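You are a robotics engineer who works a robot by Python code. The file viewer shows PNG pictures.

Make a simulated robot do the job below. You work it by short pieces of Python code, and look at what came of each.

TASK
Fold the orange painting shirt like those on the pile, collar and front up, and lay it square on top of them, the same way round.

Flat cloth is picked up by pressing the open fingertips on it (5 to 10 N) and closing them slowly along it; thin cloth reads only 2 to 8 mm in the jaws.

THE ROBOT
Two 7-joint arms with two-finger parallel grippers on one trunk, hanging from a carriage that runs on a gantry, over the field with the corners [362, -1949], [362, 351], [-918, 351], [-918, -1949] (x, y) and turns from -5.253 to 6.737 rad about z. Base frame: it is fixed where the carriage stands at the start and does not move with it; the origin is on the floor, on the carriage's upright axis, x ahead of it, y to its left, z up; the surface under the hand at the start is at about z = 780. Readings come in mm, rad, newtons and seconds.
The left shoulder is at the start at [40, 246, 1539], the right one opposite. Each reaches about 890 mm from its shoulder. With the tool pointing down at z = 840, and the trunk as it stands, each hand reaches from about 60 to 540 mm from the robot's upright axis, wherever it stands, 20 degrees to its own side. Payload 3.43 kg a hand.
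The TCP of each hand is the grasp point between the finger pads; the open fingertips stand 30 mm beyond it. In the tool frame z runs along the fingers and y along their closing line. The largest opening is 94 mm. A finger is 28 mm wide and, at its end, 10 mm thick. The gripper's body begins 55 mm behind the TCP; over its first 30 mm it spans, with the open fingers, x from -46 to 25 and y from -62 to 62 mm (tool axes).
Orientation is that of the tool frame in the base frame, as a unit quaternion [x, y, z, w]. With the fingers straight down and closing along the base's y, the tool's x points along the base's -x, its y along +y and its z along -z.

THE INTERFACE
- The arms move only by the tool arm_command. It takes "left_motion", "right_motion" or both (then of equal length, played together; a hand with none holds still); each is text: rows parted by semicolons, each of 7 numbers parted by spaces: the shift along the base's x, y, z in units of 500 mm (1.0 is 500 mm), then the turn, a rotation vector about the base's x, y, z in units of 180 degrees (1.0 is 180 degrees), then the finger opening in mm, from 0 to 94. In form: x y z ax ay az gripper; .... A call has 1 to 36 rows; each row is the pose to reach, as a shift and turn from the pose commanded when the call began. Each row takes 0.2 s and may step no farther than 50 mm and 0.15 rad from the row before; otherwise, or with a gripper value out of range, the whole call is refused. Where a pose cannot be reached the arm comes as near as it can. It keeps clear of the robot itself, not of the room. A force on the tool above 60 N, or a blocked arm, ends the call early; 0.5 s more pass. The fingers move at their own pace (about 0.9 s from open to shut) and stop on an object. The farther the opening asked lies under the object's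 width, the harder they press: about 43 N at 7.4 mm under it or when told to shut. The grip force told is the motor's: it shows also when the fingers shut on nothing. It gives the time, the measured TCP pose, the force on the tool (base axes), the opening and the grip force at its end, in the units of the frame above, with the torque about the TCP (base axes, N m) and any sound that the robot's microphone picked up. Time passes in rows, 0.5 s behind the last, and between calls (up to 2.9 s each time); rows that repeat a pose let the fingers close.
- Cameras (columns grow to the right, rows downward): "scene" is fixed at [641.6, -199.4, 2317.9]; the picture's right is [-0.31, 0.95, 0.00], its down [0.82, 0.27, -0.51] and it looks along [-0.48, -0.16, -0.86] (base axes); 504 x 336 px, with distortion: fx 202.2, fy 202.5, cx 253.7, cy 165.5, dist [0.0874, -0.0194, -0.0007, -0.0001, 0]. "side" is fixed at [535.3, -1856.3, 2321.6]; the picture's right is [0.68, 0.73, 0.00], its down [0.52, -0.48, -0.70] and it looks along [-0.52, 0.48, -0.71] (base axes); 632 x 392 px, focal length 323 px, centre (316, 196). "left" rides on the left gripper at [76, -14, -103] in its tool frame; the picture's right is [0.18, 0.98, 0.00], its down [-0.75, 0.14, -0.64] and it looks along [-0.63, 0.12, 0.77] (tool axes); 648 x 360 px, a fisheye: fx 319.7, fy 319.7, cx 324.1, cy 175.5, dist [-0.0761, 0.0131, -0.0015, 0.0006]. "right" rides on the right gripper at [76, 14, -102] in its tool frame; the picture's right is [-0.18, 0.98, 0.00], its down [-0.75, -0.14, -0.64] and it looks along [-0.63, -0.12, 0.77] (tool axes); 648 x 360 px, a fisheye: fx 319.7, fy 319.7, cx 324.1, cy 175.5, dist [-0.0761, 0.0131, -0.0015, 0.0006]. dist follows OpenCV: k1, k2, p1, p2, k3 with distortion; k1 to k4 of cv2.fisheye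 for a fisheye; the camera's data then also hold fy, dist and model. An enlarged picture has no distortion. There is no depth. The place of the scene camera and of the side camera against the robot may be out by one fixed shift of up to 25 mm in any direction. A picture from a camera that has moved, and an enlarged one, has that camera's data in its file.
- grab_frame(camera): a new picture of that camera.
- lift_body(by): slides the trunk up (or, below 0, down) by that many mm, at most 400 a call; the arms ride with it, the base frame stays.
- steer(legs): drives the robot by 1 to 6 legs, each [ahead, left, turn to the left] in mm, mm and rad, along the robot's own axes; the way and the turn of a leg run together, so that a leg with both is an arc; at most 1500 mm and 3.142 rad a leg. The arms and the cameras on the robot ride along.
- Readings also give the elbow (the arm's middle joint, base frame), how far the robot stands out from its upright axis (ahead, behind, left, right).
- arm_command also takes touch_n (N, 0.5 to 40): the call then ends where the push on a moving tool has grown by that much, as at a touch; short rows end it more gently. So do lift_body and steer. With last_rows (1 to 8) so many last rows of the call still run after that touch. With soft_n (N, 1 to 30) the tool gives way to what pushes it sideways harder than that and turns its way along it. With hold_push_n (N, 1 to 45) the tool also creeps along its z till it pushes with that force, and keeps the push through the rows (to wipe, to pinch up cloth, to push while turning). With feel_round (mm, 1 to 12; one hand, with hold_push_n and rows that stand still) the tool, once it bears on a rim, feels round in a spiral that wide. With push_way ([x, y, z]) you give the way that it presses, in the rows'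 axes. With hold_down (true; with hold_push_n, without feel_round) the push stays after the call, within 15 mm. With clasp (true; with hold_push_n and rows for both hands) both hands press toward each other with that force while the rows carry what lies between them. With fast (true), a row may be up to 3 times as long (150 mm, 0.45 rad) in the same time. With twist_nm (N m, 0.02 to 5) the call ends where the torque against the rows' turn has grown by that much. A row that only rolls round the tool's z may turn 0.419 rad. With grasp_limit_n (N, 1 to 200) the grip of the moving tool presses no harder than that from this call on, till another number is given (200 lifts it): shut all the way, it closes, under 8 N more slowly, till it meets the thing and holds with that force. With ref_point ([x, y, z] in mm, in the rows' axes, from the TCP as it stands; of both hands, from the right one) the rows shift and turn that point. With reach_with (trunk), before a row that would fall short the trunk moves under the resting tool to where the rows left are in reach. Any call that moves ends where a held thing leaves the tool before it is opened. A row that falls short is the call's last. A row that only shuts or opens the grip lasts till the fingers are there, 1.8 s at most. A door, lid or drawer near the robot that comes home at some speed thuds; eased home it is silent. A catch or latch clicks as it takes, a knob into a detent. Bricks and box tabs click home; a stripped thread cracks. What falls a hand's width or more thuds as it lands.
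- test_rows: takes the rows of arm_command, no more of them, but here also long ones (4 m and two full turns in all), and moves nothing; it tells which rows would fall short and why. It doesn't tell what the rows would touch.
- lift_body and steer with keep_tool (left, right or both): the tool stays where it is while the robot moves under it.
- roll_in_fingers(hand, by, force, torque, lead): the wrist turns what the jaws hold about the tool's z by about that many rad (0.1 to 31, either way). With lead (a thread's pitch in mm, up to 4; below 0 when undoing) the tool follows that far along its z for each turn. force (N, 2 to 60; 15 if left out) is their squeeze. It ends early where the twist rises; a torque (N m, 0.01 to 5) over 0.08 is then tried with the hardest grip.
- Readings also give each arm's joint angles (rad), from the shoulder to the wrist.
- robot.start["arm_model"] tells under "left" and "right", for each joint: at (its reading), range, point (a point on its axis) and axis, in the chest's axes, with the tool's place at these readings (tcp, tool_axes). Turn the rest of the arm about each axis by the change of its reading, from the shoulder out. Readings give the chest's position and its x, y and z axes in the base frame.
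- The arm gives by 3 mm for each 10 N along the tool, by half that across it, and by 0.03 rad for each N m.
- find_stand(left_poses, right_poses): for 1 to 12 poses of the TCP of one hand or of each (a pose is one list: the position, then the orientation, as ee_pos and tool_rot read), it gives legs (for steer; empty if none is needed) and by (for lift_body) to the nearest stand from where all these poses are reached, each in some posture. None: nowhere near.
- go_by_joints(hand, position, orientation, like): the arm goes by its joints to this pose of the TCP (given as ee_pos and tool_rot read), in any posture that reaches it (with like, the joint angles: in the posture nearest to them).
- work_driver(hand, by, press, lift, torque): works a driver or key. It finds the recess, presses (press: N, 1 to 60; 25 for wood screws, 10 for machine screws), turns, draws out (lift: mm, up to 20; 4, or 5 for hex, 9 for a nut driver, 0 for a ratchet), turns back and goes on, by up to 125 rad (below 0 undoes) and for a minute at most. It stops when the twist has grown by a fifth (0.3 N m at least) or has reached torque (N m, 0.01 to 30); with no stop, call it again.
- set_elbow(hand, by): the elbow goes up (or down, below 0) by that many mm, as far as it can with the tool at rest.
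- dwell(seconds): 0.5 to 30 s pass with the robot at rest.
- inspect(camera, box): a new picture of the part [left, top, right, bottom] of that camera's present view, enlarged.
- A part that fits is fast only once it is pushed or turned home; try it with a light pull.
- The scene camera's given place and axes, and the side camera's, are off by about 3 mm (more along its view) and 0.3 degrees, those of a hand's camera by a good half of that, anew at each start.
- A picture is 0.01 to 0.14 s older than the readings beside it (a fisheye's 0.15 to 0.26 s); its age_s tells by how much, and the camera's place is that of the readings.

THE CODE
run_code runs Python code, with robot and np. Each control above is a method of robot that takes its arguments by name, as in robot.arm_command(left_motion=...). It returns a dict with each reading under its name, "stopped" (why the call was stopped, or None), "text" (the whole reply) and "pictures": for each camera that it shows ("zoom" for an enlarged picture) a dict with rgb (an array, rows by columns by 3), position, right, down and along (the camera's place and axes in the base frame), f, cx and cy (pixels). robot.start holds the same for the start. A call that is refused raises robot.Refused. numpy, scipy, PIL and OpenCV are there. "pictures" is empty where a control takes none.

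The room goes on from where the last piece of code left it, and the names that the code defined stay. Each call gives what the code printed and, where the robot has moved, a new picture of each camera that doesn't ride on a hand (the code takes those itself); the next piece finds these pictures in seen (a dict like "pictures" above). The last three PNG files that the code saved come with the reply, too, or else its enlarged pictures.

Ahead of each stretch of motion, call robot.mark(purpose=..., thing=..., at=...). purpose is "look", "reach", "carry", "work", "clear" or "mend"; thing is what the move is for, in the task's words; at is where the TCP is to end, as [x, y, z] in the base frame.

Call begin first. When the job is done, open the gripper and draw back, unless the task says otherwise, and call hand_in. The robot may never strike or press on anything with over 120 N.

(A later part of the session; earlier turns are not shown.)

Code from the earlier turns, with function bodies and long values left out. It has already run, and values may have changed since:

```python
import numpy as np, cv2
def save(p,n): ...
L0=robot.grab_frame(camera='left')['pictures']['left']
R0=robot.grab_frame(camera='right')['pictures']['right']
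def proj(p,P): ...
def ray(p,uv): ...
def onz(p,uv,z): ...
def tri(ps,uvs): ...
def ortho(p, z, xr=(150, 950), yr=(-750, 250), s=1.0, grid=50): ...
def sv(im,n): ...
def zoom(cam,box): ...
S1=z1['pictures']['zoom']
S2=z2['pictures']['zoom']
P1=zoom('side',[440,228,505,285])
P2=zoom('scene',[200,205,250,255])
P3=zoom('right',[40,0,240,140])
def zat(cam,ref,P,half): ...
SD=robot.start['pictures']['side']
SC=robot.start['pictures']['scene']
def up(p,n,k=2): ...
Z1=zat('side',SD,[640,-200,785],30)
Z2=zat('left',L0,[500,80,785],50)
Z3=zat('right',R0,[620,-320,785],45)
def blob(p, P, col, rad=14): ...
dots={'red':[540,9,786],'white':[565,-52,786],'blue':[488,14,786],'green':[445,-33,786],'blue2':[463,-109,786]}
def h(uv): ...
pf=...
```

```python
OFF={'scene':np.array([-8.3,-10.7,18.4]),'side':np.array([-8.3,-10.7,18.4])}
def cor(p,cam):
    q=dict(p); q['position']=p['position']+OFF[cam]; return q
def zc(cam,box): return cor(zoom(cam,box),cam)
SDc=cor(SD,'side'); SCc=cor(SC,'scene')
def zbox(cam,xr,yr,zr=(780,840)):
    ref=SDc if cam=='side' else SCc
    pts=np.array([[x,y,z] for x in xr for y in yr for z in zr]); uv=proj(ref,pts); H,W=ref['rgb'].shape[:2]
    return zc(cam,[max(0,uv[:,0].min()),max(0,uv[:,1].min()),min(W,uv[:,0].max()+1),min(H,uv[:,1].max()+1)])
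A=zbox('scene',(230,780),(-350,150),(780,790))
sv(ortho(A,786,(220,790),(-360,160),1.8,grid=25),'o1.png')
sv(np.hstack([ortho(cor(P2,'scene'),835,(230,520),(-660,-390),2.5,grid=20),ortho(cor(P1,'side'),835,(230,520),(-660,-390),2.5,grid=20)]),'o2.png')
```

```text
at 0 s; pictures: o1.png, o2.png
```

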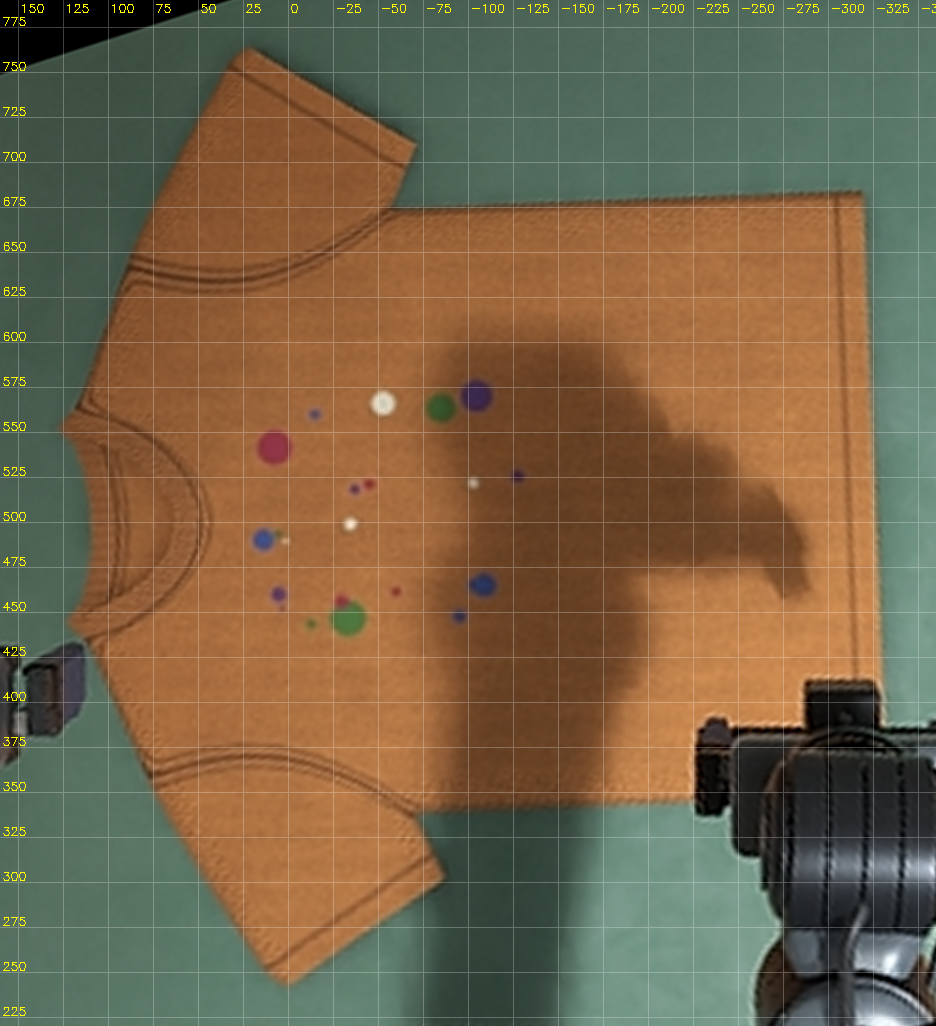

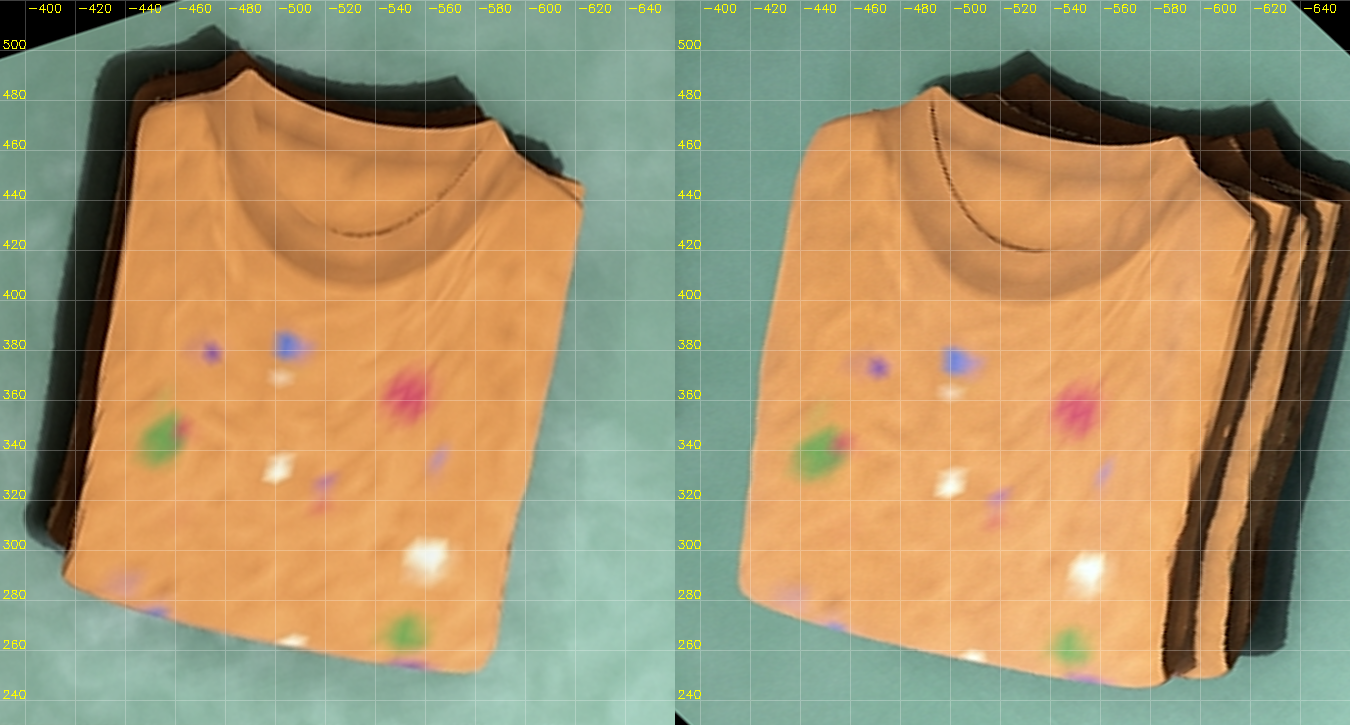

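```python
from scipy.spatial.transform import Rotation as Rot, Slerp
from scipy.optimize import least_squares
N0=np.array([494.5,124.,0]); ang=np.radians(2.3)
U=np.array([np.sin(ang),-np.cos(ang),0]); V=np.array([np.cos(ang),np.sin(ang),0]); Z=np.array([0,0,1.])
ZT=781.
def SP(u,v,h): return N0+u*U+v*V+(ZT+h)*Z
def Rtool(xdir,lean=None,deg=0):
    # tool down, tool x along xdir; body leans toward 'lean' by deg
    x=np.array(xdir,float); x/=np.linalg.norm(x); z=-Z; R=Rot.from_matrix(np.stack([x,np.cross(z,x),z],1))
    if deg: 
        ax=np.cross(Z,lean); ax/=np.linalg.norm(ax); R=Rot.from_rotvec(ax*np.radians(deg))*R
    return R
def tcp(tip,R): return np.asarray(tip)-30*R.apply([0,0,1])
def pose(tip,R): return list(map(float,tcp(tip,R)))+list(map(float,R.as_quat()))
lp=[];rp=[]
for s in (1,-1):
    for v,h,t in ((90,3,0),(-95,165,0),(75,18,32),(95,70,32)):
        lp.append(pose(SP(45,s*v,h),Rtool(-U,s*V,t))); rp.append(pose(SP(428,s*v,h),Rtool(U,s*V,t)))
r=robot.find_stand(left_poses=lp,right_poses=rp); print(r['text'])
AM=robot.start['arm_model']
def fk(hand,q,full=False):
    m=AM[hand]; R=np.eye(3); t=np.zeros(3); pts=[]
    for i in range(7):
        p=np.array(m['point'][i]); a=np.array(m['axis'][i]); a=a/np.linalg.norm(a)
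        pts.append(R@p+t)
        Ri=Rot.from_rotvec(a*(q[i]-m['at'][i])).as_matrix()
        t=R@(p-Ri@p)+t; R=R@Ri
    P=R@np.array(m['tcp'])+t; Rt=R@np.array(m['tool_axes']).T
    return (P,Rt,np.array(pts)) if full else (P,Rt)
def ik(hand,ps,stand,q0=None):
    x,y,hd,cz=stand; Rb=Rot.from_euler('z',hd); m=AM[hand]
    P=Rb.inv().apply(np.array(ps[:3])-[x,y,cz]); Rt=(Rb.inv()*Rot.from_quat(ps[3:]))
    rg=np.array(m['range']); q0=np.array(m['at']) if q0 is None else q0; mid=rg.mean(1); hw=(rg[:,1]-rg[:,0])/2
    def f(q):
        p,R=fk(hand,q); return np.r_[p-P,300*(Rot.from_matrix(R)*Rt.inv()).as_rotvec(),0.5*(q-q0),1.0*((q-mid)/hw)**3]
    s=least_squares(f,np.clip(q0,rg[:,0]+.06,rg[:,1]-.06),bounds=(rg[:,0]+.05,rg[:,1]-.05))
    return s.x,np.linalg.norm(s.fun[:6])
for st in ((230,-100,0.04,1539),(230,-100,0.04,1470),(200,-100,0.04,1450),(260,-100,0.04,1500)):
    print(st)
    for hand,pp in (('left',lp),('right',rp)):
        q=None
        for p in pp:
            q,e=ik(hand,p,st,q); print('  ',hand,q.round(2),round(e,1))
```

```text
legs: [[359.0, 0.0, 0.0]]
by: -100.0
(230, -100, 0.04, 1539)
   left [ 0.16  0.25 -0.63  1.04 -0.53 -0.96 -0.51] 0.0
   left [-0.54  0.36 -0.33  2.07 -0.73 -1.39 -0.38] 0.0
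   left [ 0.52 -0.09 -0.07  0.26 -0.08 -1.34 -1.38] 0.1
   left [ 0.37 -0.07 -0.02  0.69 -0.39 -1.63 -1.11] 0.0
   left [-0.37  0.3  -0.54  1.48 -0.09 -1.   -0.88] 0.0
   left [-0.15  0.03 -0.18  1.72 -0.21 -1.56 -1.17] 0.0
   left [-0.5   0.33 -0.74  1.44  0.53 -0.37 -1.13] 0.0
   left [-0.5   0.5  -0.95  1.66  0.72 -0.51 -1.07] 0.0
   right [ 0.07  0.24 -0.41  1.08 -0.47 -1.   -0.76] 0.0
   right [-0.64  0.27 -0.1   2.09 -0.77 -1.35 -0.57] 0.0
   right [ 0.47 -0.01 -0.05  0.36 -0.2  -1.39 -1.34] 0.0
   right [ 0.38  0.    0.04  0.69 -0.54 -1.63 -1.06] 0.0
   right [-0.41  0.34 -0.43  1.5  -0.2  -0.97 -0.87] 0.0
   right [-0.17  0.01 -0.02  1.74 -0.35 -1.56 -1.21] 0.0
   right [-0.6   0.32 -0.52  1.48  0.37 -0.31 -1.19] 0.0
   right [-0.59  0.56 -0.8   1.7   0.59 -0.46 -1.04] 0.0
(230, -100, 0.04, 1470)
   left [ 0.04  0.26 -0.43  1.35 -0.73 -1.19 -0.44] 0.0
   left [-0.7   0.16 -0.2   2.29 -0.51 -1.58 -0.8 ] 0.0
   left [ 0.25 -0.09  0.02  0.92 -0.44 -1.74 -1.08] 0.0
   left [ 0.22 -0.11  0.    1.12 -0.26 -1.91 -1.25] 0.0
   left [-0.5   0.31 -0.46  1.76 -0.08 -1.18 -0.95] 0.0
   left [-0.15  0.05 -0.25  1.92  0.05 -1.76 -1.37] 0.0
   left [-0.55  0.47 -0.83  1.73  0.66 -0.54 -1.17] 0.0
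   left [-0.53  0.61 -1.02  1.92  0.87 -0.64 -1.2 ] 0.0
   right [-0.04  0.24 -0.25  1.38 -0.68 -1.21 -0.66] 0.0
   right [-0.77  0.01  0.    2.32 -0.45 -1.55 -1.12] 0.0
   right [ 0.22 -0.04  0.05  0.97 -0.34 -1.76 -1.25] 0.0
   right [ 0.21 -0.06  0.04  1.15 -0.19 -1.92 -1.38] 0.0
   right [-0.58  0.25 -0.25  1.78 -0.17 -1.15 -1.07] 0.0
   right [-0.18  0.02 -0.1   1.94  0.01 -1.75 -1.48] 0.0
   right [-0.65  0.5  -0.65  1.77  0.51 -0.49 -1.14] 0.0
   right [-0.57  0.73 -0.95  1.96  0.77 -0.62 -1.07] 0.0
(200, -100, 0.04, 1450)
   left [ 0.09  0.2  -0.35  1.33 -0.77 -1.26 -0.49] 0.0
   left [-0.63  0.11 -0.22  2.31 -0.34 -1.68 -0.99] 0.0
   left [ 0.31 -0.1  -0.01  0.9  -0.28 -1.78 -1.22] 0.0
   left [ 0.3  -0.11 -0.03  1.07 -0.13 -1.93 -1.34] 0.0
   left [-0.48  0.24 -0.39  1.8  -0.07 -1.27 -1.05] 0.0
   left [-0.06  0.03 -0.25  1.88  0.08 -1.81 -1.4 ] 0.0
   left [-0.52  0.48 -0.81  1.8   0.64 -0.62 -1.19] 0.0
   left [-0.5   0.61 -0.99  1.99  0.86 -0.72 -1.24] 0.0
   right [ 0.02  0.19 -0.18  1.37 -0.72 -1.28 -0.69] 0.0
   right [-0.69  0.02 -0.05  2.34 -0.22 -1.65 -1.3 ] 0.0
   right [ 0.29 -0.04  0.02  0.95 -0.17 -1.79 -1.39] 0.0
   right [ 0.29 -0.04 -0.    1.1  -0.07 -1.95 -1.47] 0.0
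   right [-0.55  0.17 -0.17  1.82 -0.17 -1.24 -1.17] 0.0
   right [-0.09  0.02 -0.1   1.9   0.03 -1.81 -1.51] 0.0
   right [-0.63  0.51 -0.61  1.84  0.47 -0.57 -1.16] 0.0
   right [-0.55  0.75 -0.9   2.02  0.73 -0.7  -1.08] 0.0
(260, -100, 0.04, 1500)
   left [ 0.03  0.31 -0.55  1.32 -0.64 -1.09 -0.42] 0.0
   left [-0.69  0.34 -0.27  2.23 -0.7  -1.45 -0.45] 0.0
   left [ 0.24 -0.05  0.01  0.81 -0.7  -1.63 -0.84] 0.0
   left [ 0.18 -0.12  0.09  1.06 -0.57 -1.84 -1.  ] 0.0
   left [-0.46  0.4  -0.59  1.68 -0.09 -1.07 -0.79] 0.0
   left [-0.25  0.06 -0.23  1.92 -0.04 -1.66 -1.29] 0.0
   left [-0.58  0.42 -0.82  1.62  0.64 -0.43 -1.14] 0.0
   left [-0.56  0.58 -1.03  1.81  0.86 -0.54 -1.13] 0.0
   right [-0.07  0.29 -0.35  1.35 -0.58 -1.12 -0.66] 0.0
   right [ 0.03  0.92 -1.    2.22 -1.24 -1.07  0.82] 0.0
   right [ 0.87  0.12 -2.04  0.52 -1.19  0.33  0.5 ] 0.0
   right [ 1.03  0.26 -2.07  0.85 -1.2   0.33  0.66] 0.0
   right [ 0.5   0.76 -1.85  1.68 -0.43 -0.79  0.52] 0.0
   right [ 1.03  0.79 -1.76  1.86 -1.1  -0.52  0.98] 0.0
   right [ 0.04  0.73 -1.77  1.6   0.92 -0.72 -0.53] 0.0
   right [-0.21  0.81 -1.51  1.81  1.   -0.67 -0.82] 0.0
at 0 s; pictures: scene, side
```

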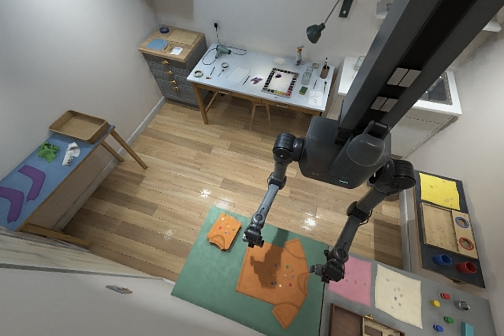

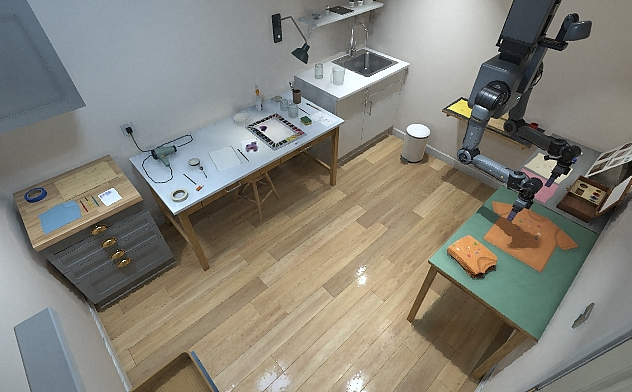

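```python
def shifted(ps,st):
    x,y,hd,dz=st; Rb=Rot.from_euler('z',hd)
    return [list(map(float,Rb.inv().apply(np.array(p[:3])-[x,y,dz])))+list(map(float,(Rb.inv()*Rot.from_quat(p[3:])).as_quat())) for p in ps]
for tl in (32,25):
  lp=[];rp=[]
  for s in (1,-1):
    for v,h,t in ((90,3,0),(-95,165,0),(75,18,tl),(95,70,tl)):
        lp.append(pose(SP(45,s*v,h),Rtool(-U,s*V,t))); rp.append(pose(SP(428,s*v,h),Rtool(U,s*V,t)))
  for st in ((230,-100,0.04,-40),(230,-100,0.04,-80),(270,-100,0.04,-50),(200,-100,0.04,-90)):
    r=robot.find_stand(left_poses=shifted(lp,st),right_poses=shifted(rp,st)); print(tl,st,r['text'].replace('\n',' '))
```

```text
32 (230, -100, 0.04, -40) legs: [[225.0, 0.0, 0.0]] by: 0.0
32 (230, -100, 0.04, -80) legs: [[150.0, 0.0, 0.0]] by: 0.0
32 (270, -100, 0.04, -50) legs: [[150.0, 0.0, 0.0]] by: 0.0
32 (200, -100, 0.04, -90) legs: [[150.0, 0.0, 0.0]] by: 0.0
25 (230, -100, 0.04, -40) legs: [] by: -100.0
25 (230, -100, 0.04, -80) legs: [[75.0, 0.0, 0.0]] by: 0.0
25 (270, -100, 0.04, -50) legs: [[75.0, 0.0, 0.0]] by: 0.0
25 (200, -100, 0.04, -90) legs: [[150.0, 0.0, 0.0]] by: 0.0
at 0 s; pictures: scene, side
```

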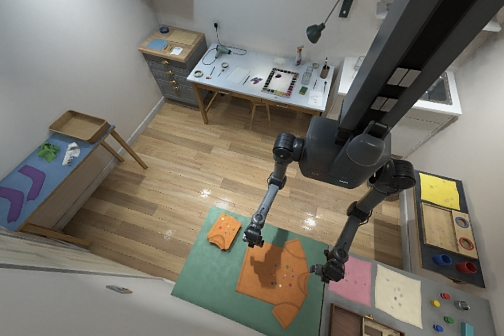

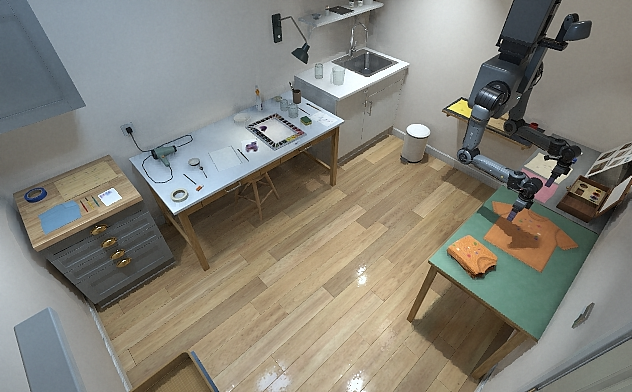

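```python
last={'r':robot.start}
def cur(hand):
    r=last['r']; return np.array(r[hand+'_ee_pos'],float),Rot.from_quat(r[hand+'_tool_rot'])
def rows_of(hand,seq,base=None):
    P0,R0_=base if base is not None else cur(hand)
    out=[]
    for P,R,g in seq:
        d=(np.asarray(P)-P0)/500; rv=(R*R0_.inv()).as_rotvec()/np.pi
        out.append(' '.join('%.5f'%x for x in np.r_[d,rv])+' %.1f'%g)
    return '; '.join(out)
def shseq(seq,st):
    x,y,hd,dz=st; Rb=Rot.from_euler('z',hd)
    return [(Rb.inv().apply(np.array(P)-[x,y,dz]),Rb.inv()*R,g) for P,R,g in seq]
def W(u,v,h,xd,lean=None,t=0,g=0):
    R=Rtool(xd,lean,t); return (tcp(SP(u,v,h),R),R,g)
def sideseq(u,xd,tl):
    s=[]
    for sg in (1,-1):
        for v,h,t in ((90,60,0),(90,3,0),(0,80,0),(-95,165,0),(0,85,tl*.6),(75,18,tl),(95,70,tl)):
            s.append(W(u,sg*v,h,xd,sg*V,t,50))
    return s
for st in ((230,-100,0.04,-40),(230,-100,0.04,-80),(270,-100,0.04,-50),(270,-100,0.04,-90)):
    r=robot.test_rows(left_motion=rows_of('left',shseq(sideseq(45,-U,32),st)),right_motion=rows_of('right',shseq(sideseq(428,U,32),st)))
    print(st,r['text'])
```

```text
(230, -100, 0.04, -40) every row is in reach
(230, -100, 0.04, -80) every row is in reach
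(270, -100, 0.04, -50) every row is in reach
(270, -100, 0.04, -90) every row is in reach
at 0 s; pictures: scene, side
```

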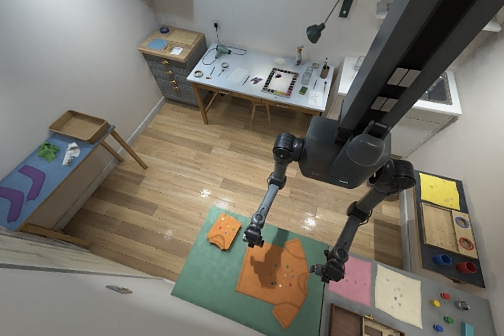

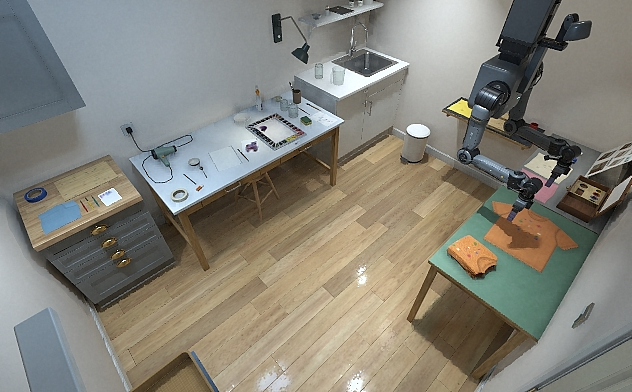

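```python
from scipy.interpolate import PchipInterpolator
def show(r):
    last['r']=r
    print('t',r['clock'],'stopped',r['stopped'])
    for hnd in ('left','right'):
        P,R=cur(hnd); tip=P+30*R.apply([0,0,1]); d=tip-N0
        print(' ',hnd,'tcp',P.round(1),'tip u,v,h',np.round([d@U,d@V,tip[2]-ZT],1),'F',r[hnd+'_ft_force'],'w',r[hnd+'_grip_width'],'gf',r[hnd+'_grip_force'],'q',np.round(r[hnd+'_joint angles'],2))
    return r
def path(ways,step=30,rstep=0.12,n=None,ease=0.5,gr=None):
    # ways: {hand:[(P,R,g),...]} ; smooth curve from the present pose through the waypoints
    hands=list(ways); K=len(ways[hands[0]])
    full={hd:[(*cur(hd),(gr or {}).get(hd,ways[hd][0][2]))]+list(ways[hd]) for hd in hands}
    seg=[max(max(np.linalg.norm(full[hd][i+1][0]-full[hd][i][0])/step,(full[hd][i+1][1]*full[hd][i][1].inv()).magnitude()/rstep,1e-3) for hd in hands) for i in range(K)]
    T=np.r_[0,np.cumsum(seg)]
    if n is None: n=int(np.ceil(T[-1]*(1+ease*0.5)))
    s=np.arange(1,n+1)/n; s=(1-ease)*s+ease*(3*s**2-2*s**3); t=np.clip(s*T[-1],0,T[-1])
    out={}
    for hd in hands:
        P=PchipInterpolator(T,np.array([w[0] for w in full[hd]]))(t) if K>1 else full[hd][0][0]+np.outer(t/T[-1],full[hd][1][0]-full[hd][0][0])
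        R=Slerp(T,Rot.concatenate([w[1] for w in full[hd]]))(t)
        g=np.interp(t,T,[w[2] for w in full[hd]])
        out[hd]=[(P[i],R[i],g[i]) for i in range(n)]
    return out
def go(seqs,test=False,**kw):
    a={hd+'_motion':rows_of(hd,s) for hd,s in seqs.items()}
    if test: 
        t=robot.test_rows(**a)['text']; print(len(list(seqs.values())[0]),'rows:',t); return 'every row is in reach' in t
    return show(robot.arm_command(**a,**kw))
def cams():
    return robot.grab_frame(camera='left')['pictures']['left'],robot.grab_frame(camera='right')['pictures']['right']
UL,UR=46,427
robot.mark(purpose='reach',thing='orange painting shirt',at=list(map(float,SP(UL,90,35))))
show(robot.steer(legs=[[245,-100,0.0]]))
show(robot.lift_body(by=-60))
p=path({'left':[W(UL,90,45,-U,g=50)],'right':[W(UR,90,45,U,g=50)]},step=35,rstep=0.14,ease=0.3,gr={'left':94,'right':94})
if go(p,test=True): go(p)
L1,R1=cams()
sv(np.vstack([L1['rgb'],R1['rgb']]),'h.png')
sv(np.hstack([ortho(L1,786,(430,780),(-150,170),1.8,grid=25),ortho(R1,786,(430,780),(-380,-60),1.8,grid=25)]),'o1.png')
```

```text
t 2.1 stopped None
  left tcp [ 694.4   19.6 1055.6] tip u,v,h [112.3 195.5 244.6] F [-0.9, -0.9, 1.9] w 94.1 gf 0.0 q [ 0.1  -0.02 -0.32  1.66  0.06 -1.77  0.26]
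  right tcp [ 658.3 -385.  1041.8] tip u,v,h [515.2 143.2 230.8] F [0.9, 0.3, 0.8] w 94.1 gf 0.1 q [-0.05 -0.03  0.14  1.8  -0.1  -1.75 -0.04]
t 3.5 stopped None
  left tcp [694.9  19.2 996.2] tip u,v,h [112.8 196.  185.2] F [0.4, 0.2, 1.4] w 94.1 gf 0.0 q [ 0.1  -0.02 -0.32  1.66  0.07 -1.77  0.26]
  right tcp [ 658.8 -385.   982. ] tip u,v,h [515.2 143.8 171. ] F [0.3, -2.1, 2.4] w 94.1 gf 0.1 q [-0.05 -0.03  0.14  1.8  -0.11 -1.75 -0.04]
14 rows: every row is in reach
t 7.0 stopped None
  left tcp [585.7  81.9 855.8] tip u,v,h [45.6 89.5 44.8] F [-0.8, -1.3, 1.9] w 49.6 gf 0.0 q [-0.15  0.17 -0.23  1.58 -0.6  -1.35 -0.69]
  right tcp [ 601.3 -299.   855.6] tip u,v,h [427.1  89.6  44.6] F [-0.3, -0.4, -0.3] w 49.0 gf 0.0 q [-0.11  0.16 -0.17  1.53 -0.66 -1.36 -0.77]
at 7 s; pictures: scene, side, h.png, o1.png
```

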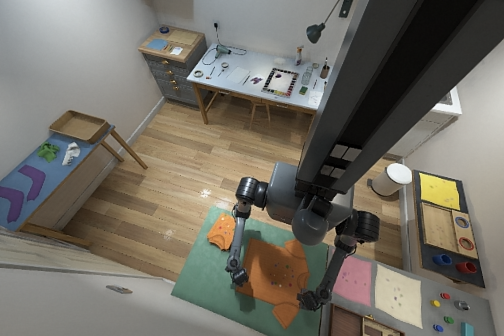

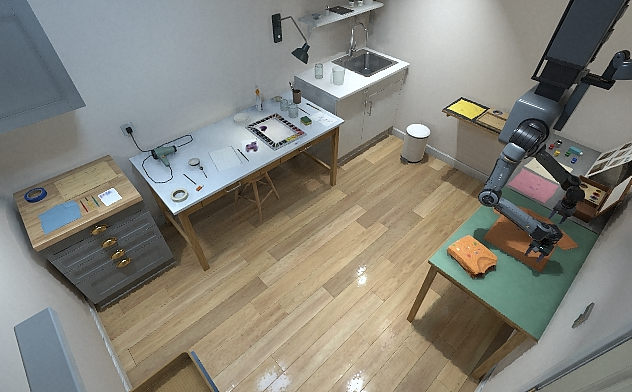

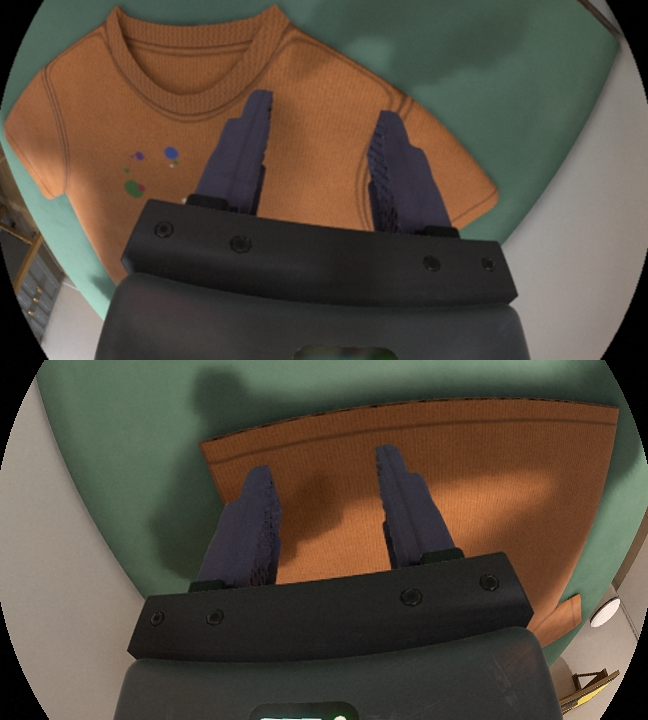

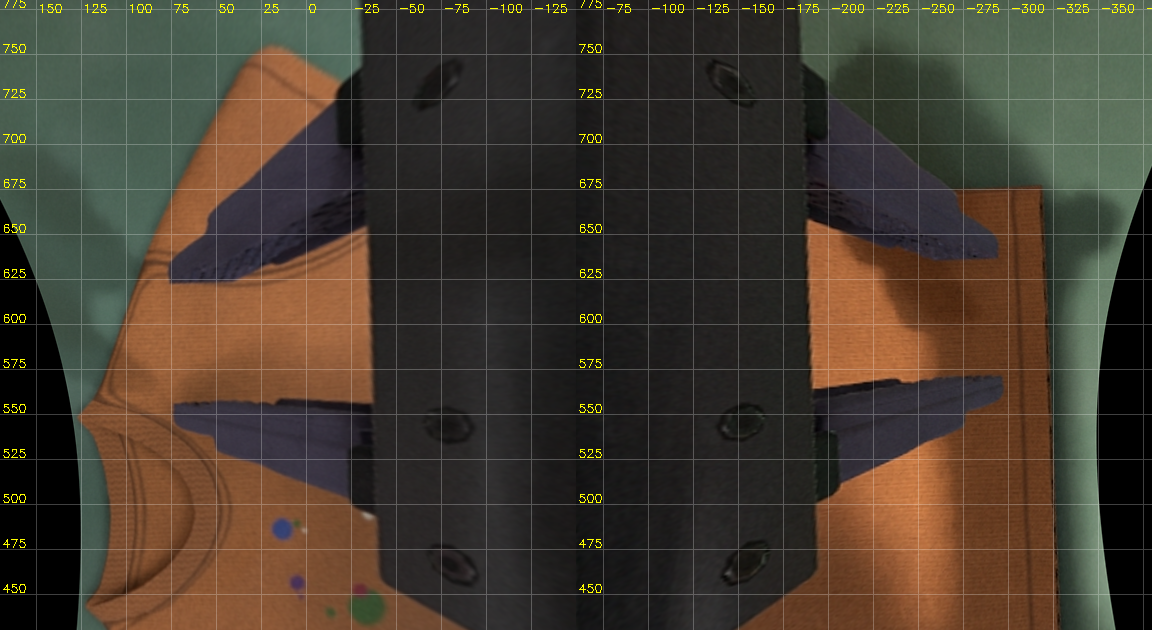

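```python
p=path({'left':[W(UL,90.5,11,-U,g=50)],'right':[W(UR,89.5,11,U,g=50)]},n=3,ease=0.5)
go(p)
p={hd:[(*cur(hd),50)]*5 for hd in ('left','right')}
r=go(p,hold_push_n=8); print(r['text'])
```

```text
t 8.1 stopped None
  left tcp [586.9  81.6 821.1] tip u,v,h [46.2 90.5 10.1] F [0.8, 0.9, 2.5] w 49.6 gf 0.2 q [-0.1   0.2  -0.3   1.44 -0.55 -1.25 -0.69]
  right tcp [ 601.7 -299.3  821.7] tip u,v,h [427.1  90.2  10.7] F [0.3, 0.2, 1.0] w 49.0 gf 0.0 q [-0.07  0.21 -0.26  1.41 -0.59 -1.23 -0.78]
t 9.4 stopped None
  left tcp [587.1  81.8 815.6] tip u,v,h [46.  90.7  4.6] F [-1.7, -1.1, 1.6] w 49.6 gf 0.0 q [-0.09  0.21 -0.31  1.42 -0.53 -1.23 -0.69]
  right tcp [ 601.8 -299.2  812.8] tip u,v,h [427.   90.3   1.8] F [-0.4, -0.9, 7.0] w 49.0 gf 0.0 q [-0.06  0.22 -0.28  1.38 -0.56 -1.2  -0.78]
clock: 9.4
left_ee_pos: [587.1, 81.8, 815.6]
left_tool_rot: [0.693, 0.721, -0.004, 0.0]
left_ft_force: [-1.7, -1.1, 1.6]
left_mean force: [-0.01, -0.69, 1.99]
left_moment: [0.0, -0.2, 0.16]
left_grip_width: 49.6
left_grip_force: 0.0
left_joint angles: [-0.093, 0.206, -0.312, 1.422, -0.532, -1.227, -0.693]
left_elbow: [286.0, 206.0, 1144.0]
right_ee_pos: [601.8, -299.2, 812.8]
right_tool_rot: [0.724, -0.69, -0.001, -0.002]
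right_ft_force: [-0.4, -0.9, 7.0]
right_mean force: [0.33, -0.78, 1.64]
right_moment: [0.11, 0.2, -0.06]
right_grip_width: 49.0
right_grip_force: 0.0
right_joint angles: [-0.059, 0.216, -0.284, 1.377, -0.564, -1.203, -0.782]
right_elbow: [298.0, -410.0, 1145.0]
left joints allow a turn about the tool's z of: [4.189, -2.443]
right joints allow a turn about the tool's z of: [2.443, -4.014]
trunk travel left (down, up): [-632.0, 149.0]
robot x, y, heading: [247.6, -98.8, -0.003]
stands out: [410.0, 90.0, 380.0, 380.0]
chest position: [247.3, -100.2, 1479.0]
chest axes: [[1.0, 0.0, 0.0001], [0.0, 1.0, 0.0], [-0.0001, 0.0, 1.0]]
at 9 s; pictures: scene, side
```

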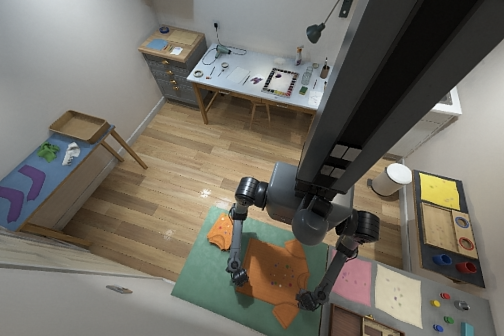

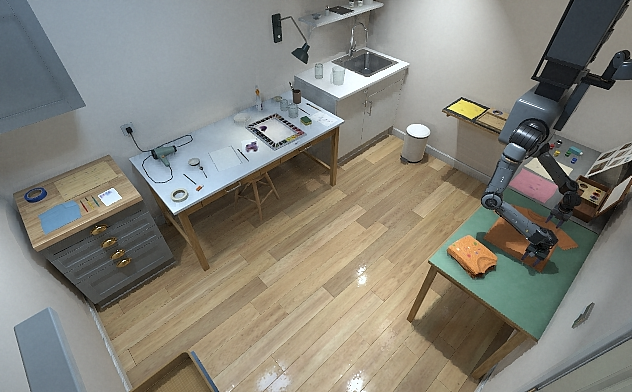

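```python
p={hd:[(*cur(hd),50)]*6 for hd in ('left','right')}
r=go(p,hold_push_n=8); print(r['left_mean force'],r['right_mean force'])
```

```text
t 10.8 stopped None
  left tcp [588.1  81.6 812.1] tip u,v,h [46.3 91.7  1.1] F [-2.9, -0.3, 10.9] w 49.6 gf 0.0 q [-0.09  0.21 -0.32  1.41 -0.52 -1.22 -0.7 ]
  right tcp [ 601.8 -299.1  812.6] tip u,v,h [426.9  90.3   1.6] F [-1.7, -1.3, 10.6] w 49.0 gf 0.0 q [-0.06  0.22 -0.28  1.38 -0.56 -1.2  -0.78]
[-1.97, -0.89, 4.61] [-0.71, -0.7, 7.78]
at 11 s; pictures: scene, side
```

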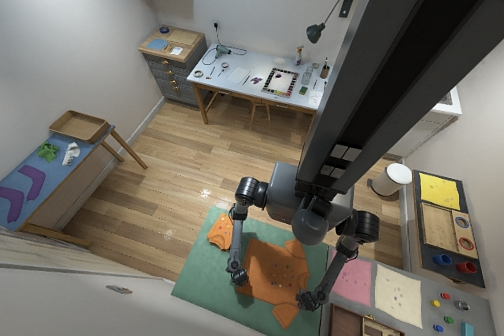

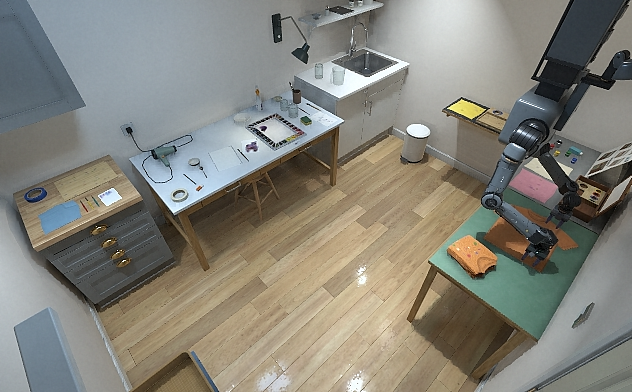

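```python
def pinch(dirv,g0=50,push=8,wend=5,hands=('left','right'),stepg=4):
    gs=list(np.arange(g0-stepg,12,-stepg))+[0,0,0,0]
    lag=[g0]+gs[:-1]
    sh=[(g0-max(g,wend))/2 for g in lag]
    p={}
    for hd in hands:
        P,R=cur(hd); p[hd]=[(P+np.asarray(dirv)*s,R,g) for s,g in zip(sh,gs)]
    return go(p,hold_push_n=push)
robot.mark(purpose='work',thing='orange painting shirt',at=list(map(float,SP(UL,68,32))))
r=pinch(-V)
L2,R2=cams()
a=zoom('left',[200,20,440,200]); b=zoom('right',[210,20,450,200])
sv(np.hstack([a['rgb'],b['rgb']]),'h.png'); sv(np.vstack([L2['rgb'],R2['rgb']]),'h2.png')
```

```text
t 14.0 stopped None
  left tcp [567.6  80.2 812.4] tip u,v,h [46.9 71.4  1.4] F [3.5, 1.2, 7.1] w 5.1 gf 8.9 q [-0.14  0.23 -0.35  1.47 -0.5  -1.21 -0.67]
  right tcp [ 581.7 -299.5  812.7] tip u,v,h [426.3  70.4   1.7] F [2.1, 0.6, 8.7] w 5.4 gf 6.4 q [-0.12  0.24 -0.29  1.44 -0.56 -1.19 -0.76]
at 14 s; pictures: scene, side, h.png, h2.png
```

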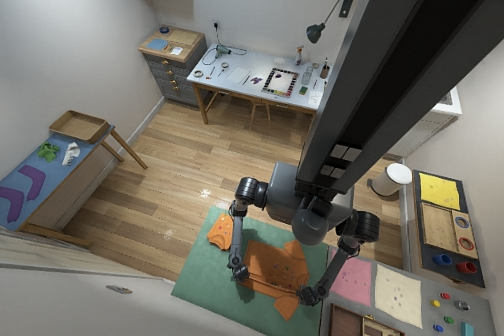

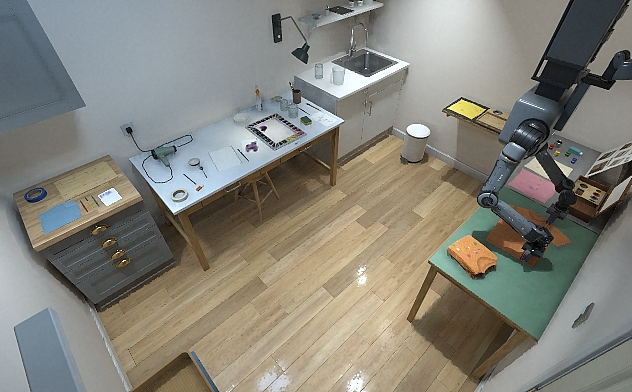

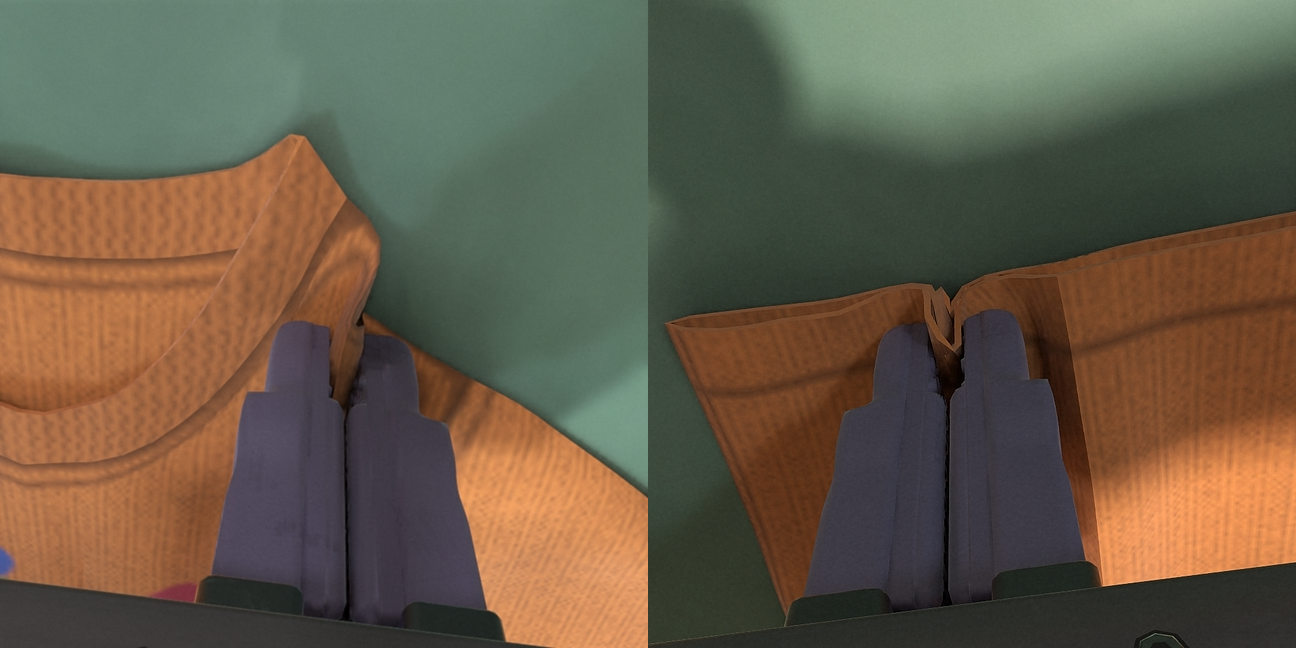

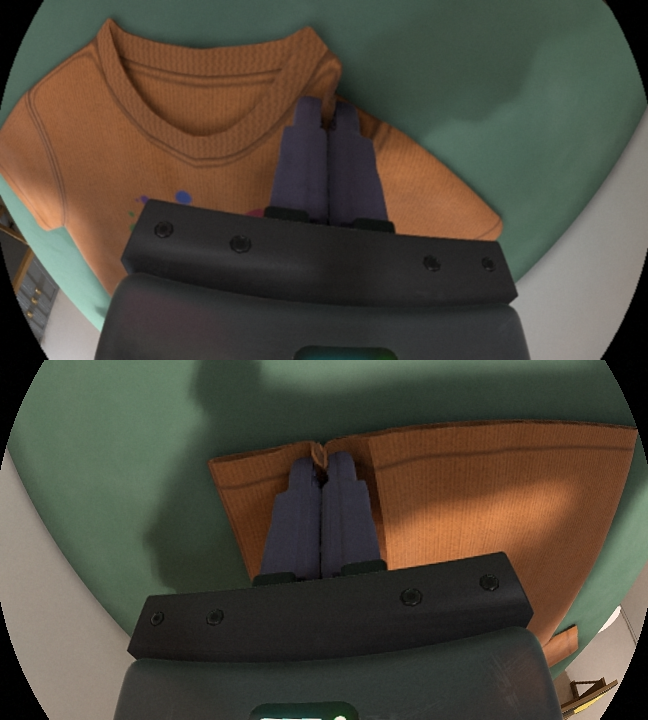

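```python
a=zoom('right',[280,60,360,130]); sv(a['rgb'],'h0.png')
robot.mark(purpose='work',thing='orange painting shirt',at=list(map(float,SP(UL,-80,200))))
ws=[(66,18),(20,72),(-35,128),(-80,170)]
p=path({'left':[W(UL-1,v,h,-U) for v,h in ws],'right':[W(UR+1.5,v,h,U) for v,h in ws]},step=22,ease=0.7)
if go(p,test=True): go(p)
L3,R3=cams(); sv(np.vstack([L3['rgb'],R3['rgb']]),'h2.png')
a=zbox('side',(230,780),(-350,150),(780,960)); b=zbox('scene',(230,780),(-350,150),(780,960))
up(a,'a.png'); up(b,'b.png')
```

```text
15 rows: every row is in reach
t 17.5 stopped None
  left tcp [413.6  75.9 978.4] tip u,v,h [ 44.8 -82.8 167.4] F [0.0, -0.2, 0.1] w 5.1 gf 8.4 q [-0.73  0.13 -0.12  2.29 -0.72 -1.55 -0.64]
  right tcp [ 429.1 -308.2  977.9] tip u,v,h [429.3 -82.9 166.9] F [0.5, 1.0, -0.8] w 5.1 gf 5.7 q [-0.7  -0.09  0.11  2.27 -0.88 -1.57 -0.87]
at 18 s; pictures: scene, side, h2.png, a.png, b.png
```

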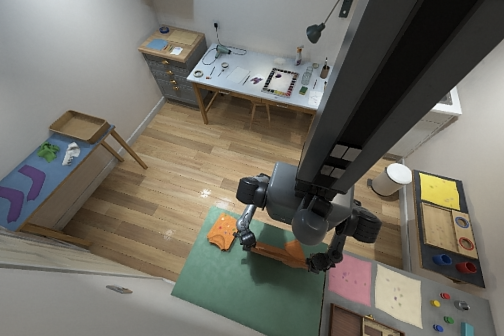

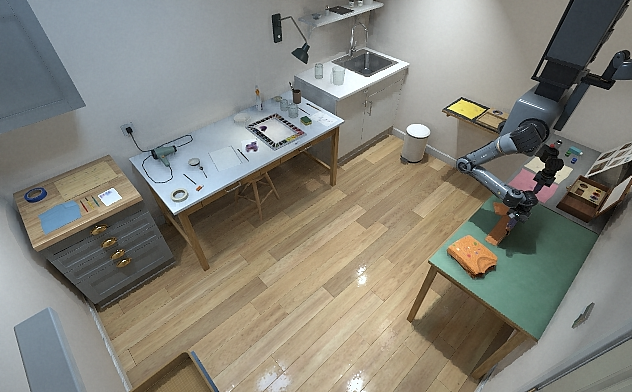

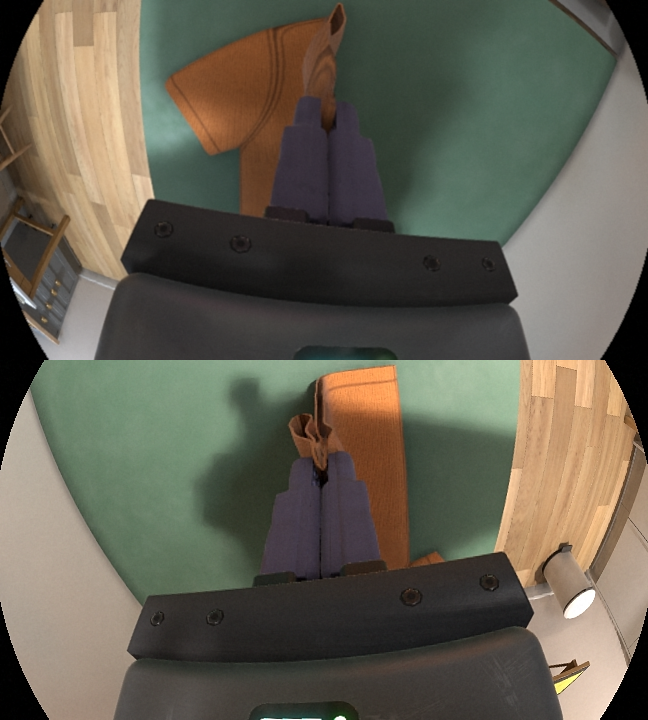

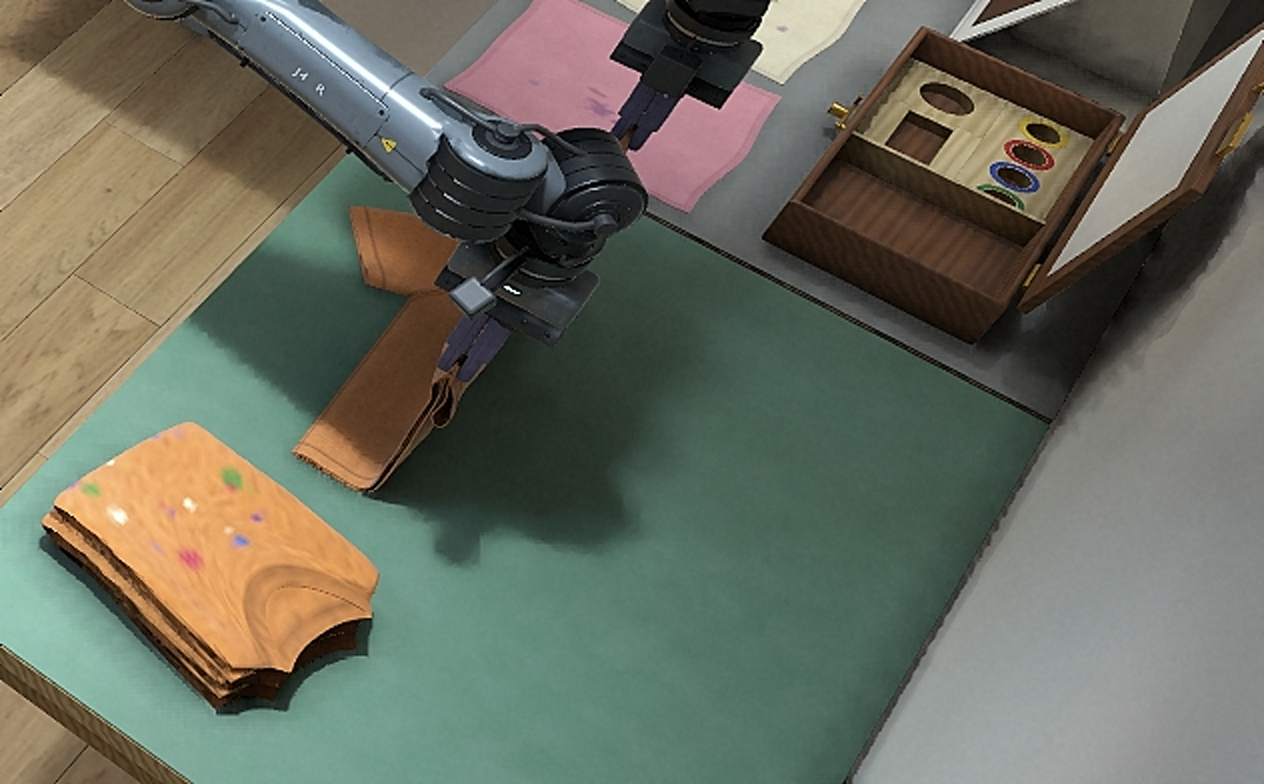

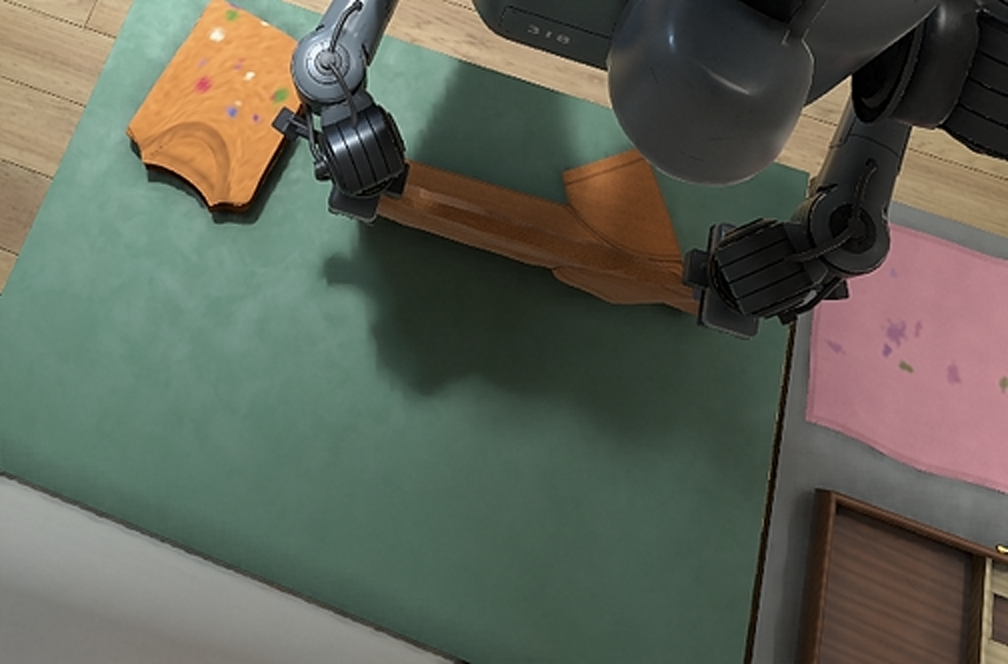

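```python
robot.mark(purpose='work',thing='orange painting shirt',at=list(map(float,W(UL,74,17,-U,V,32)[0])))
ws=[(-60,147,3),(-2,90,14),(47,42,26),(74,17,32)]
p=path({'left':[W(UL-1,v,h,-U,V,t) for v,h,t in ws],'right':[W(UR+2,v,h,U,V,t) for v,h,t in ws]},step=20,rstep=0.06,ease=0.6)
if go(p,test=True): go(p)
L3,R3=cams(); sv(np.vstack([L3['rgb'],R3['rgb']]),'h2.png')
a=zbox('side',(230,780),(-350,150),(780,820)); b=zbox('scene',(230,780),(-350,150),(780,820))
up(a,'a.png'); up(b,'b.png')
```

```text
16 rows: every row is in reach
t 22.1 stopped None
  left tcp [585.5  83.2 823.5] tip u,v,h [44.4 73.5 17. ] F [1.1, 0.6, 1.7] w 4.8 gf 7.4 q [ 0.17 -0.08  0.07  0.99 -0.54 -1.74 -1.01]
  right tcp [ 600.7 -300.7  822.9] tip u,v,h [428.7  73.2  16.4] F [-0.6, 0.5, 0.9] w 5.1 gf 5.2 q [ 0.24 -0.03  0.05  0.9  -0.61 -1.72 -1.01]
at 22 s; pictures: scene, side, h2.png, a.png, b.png
```

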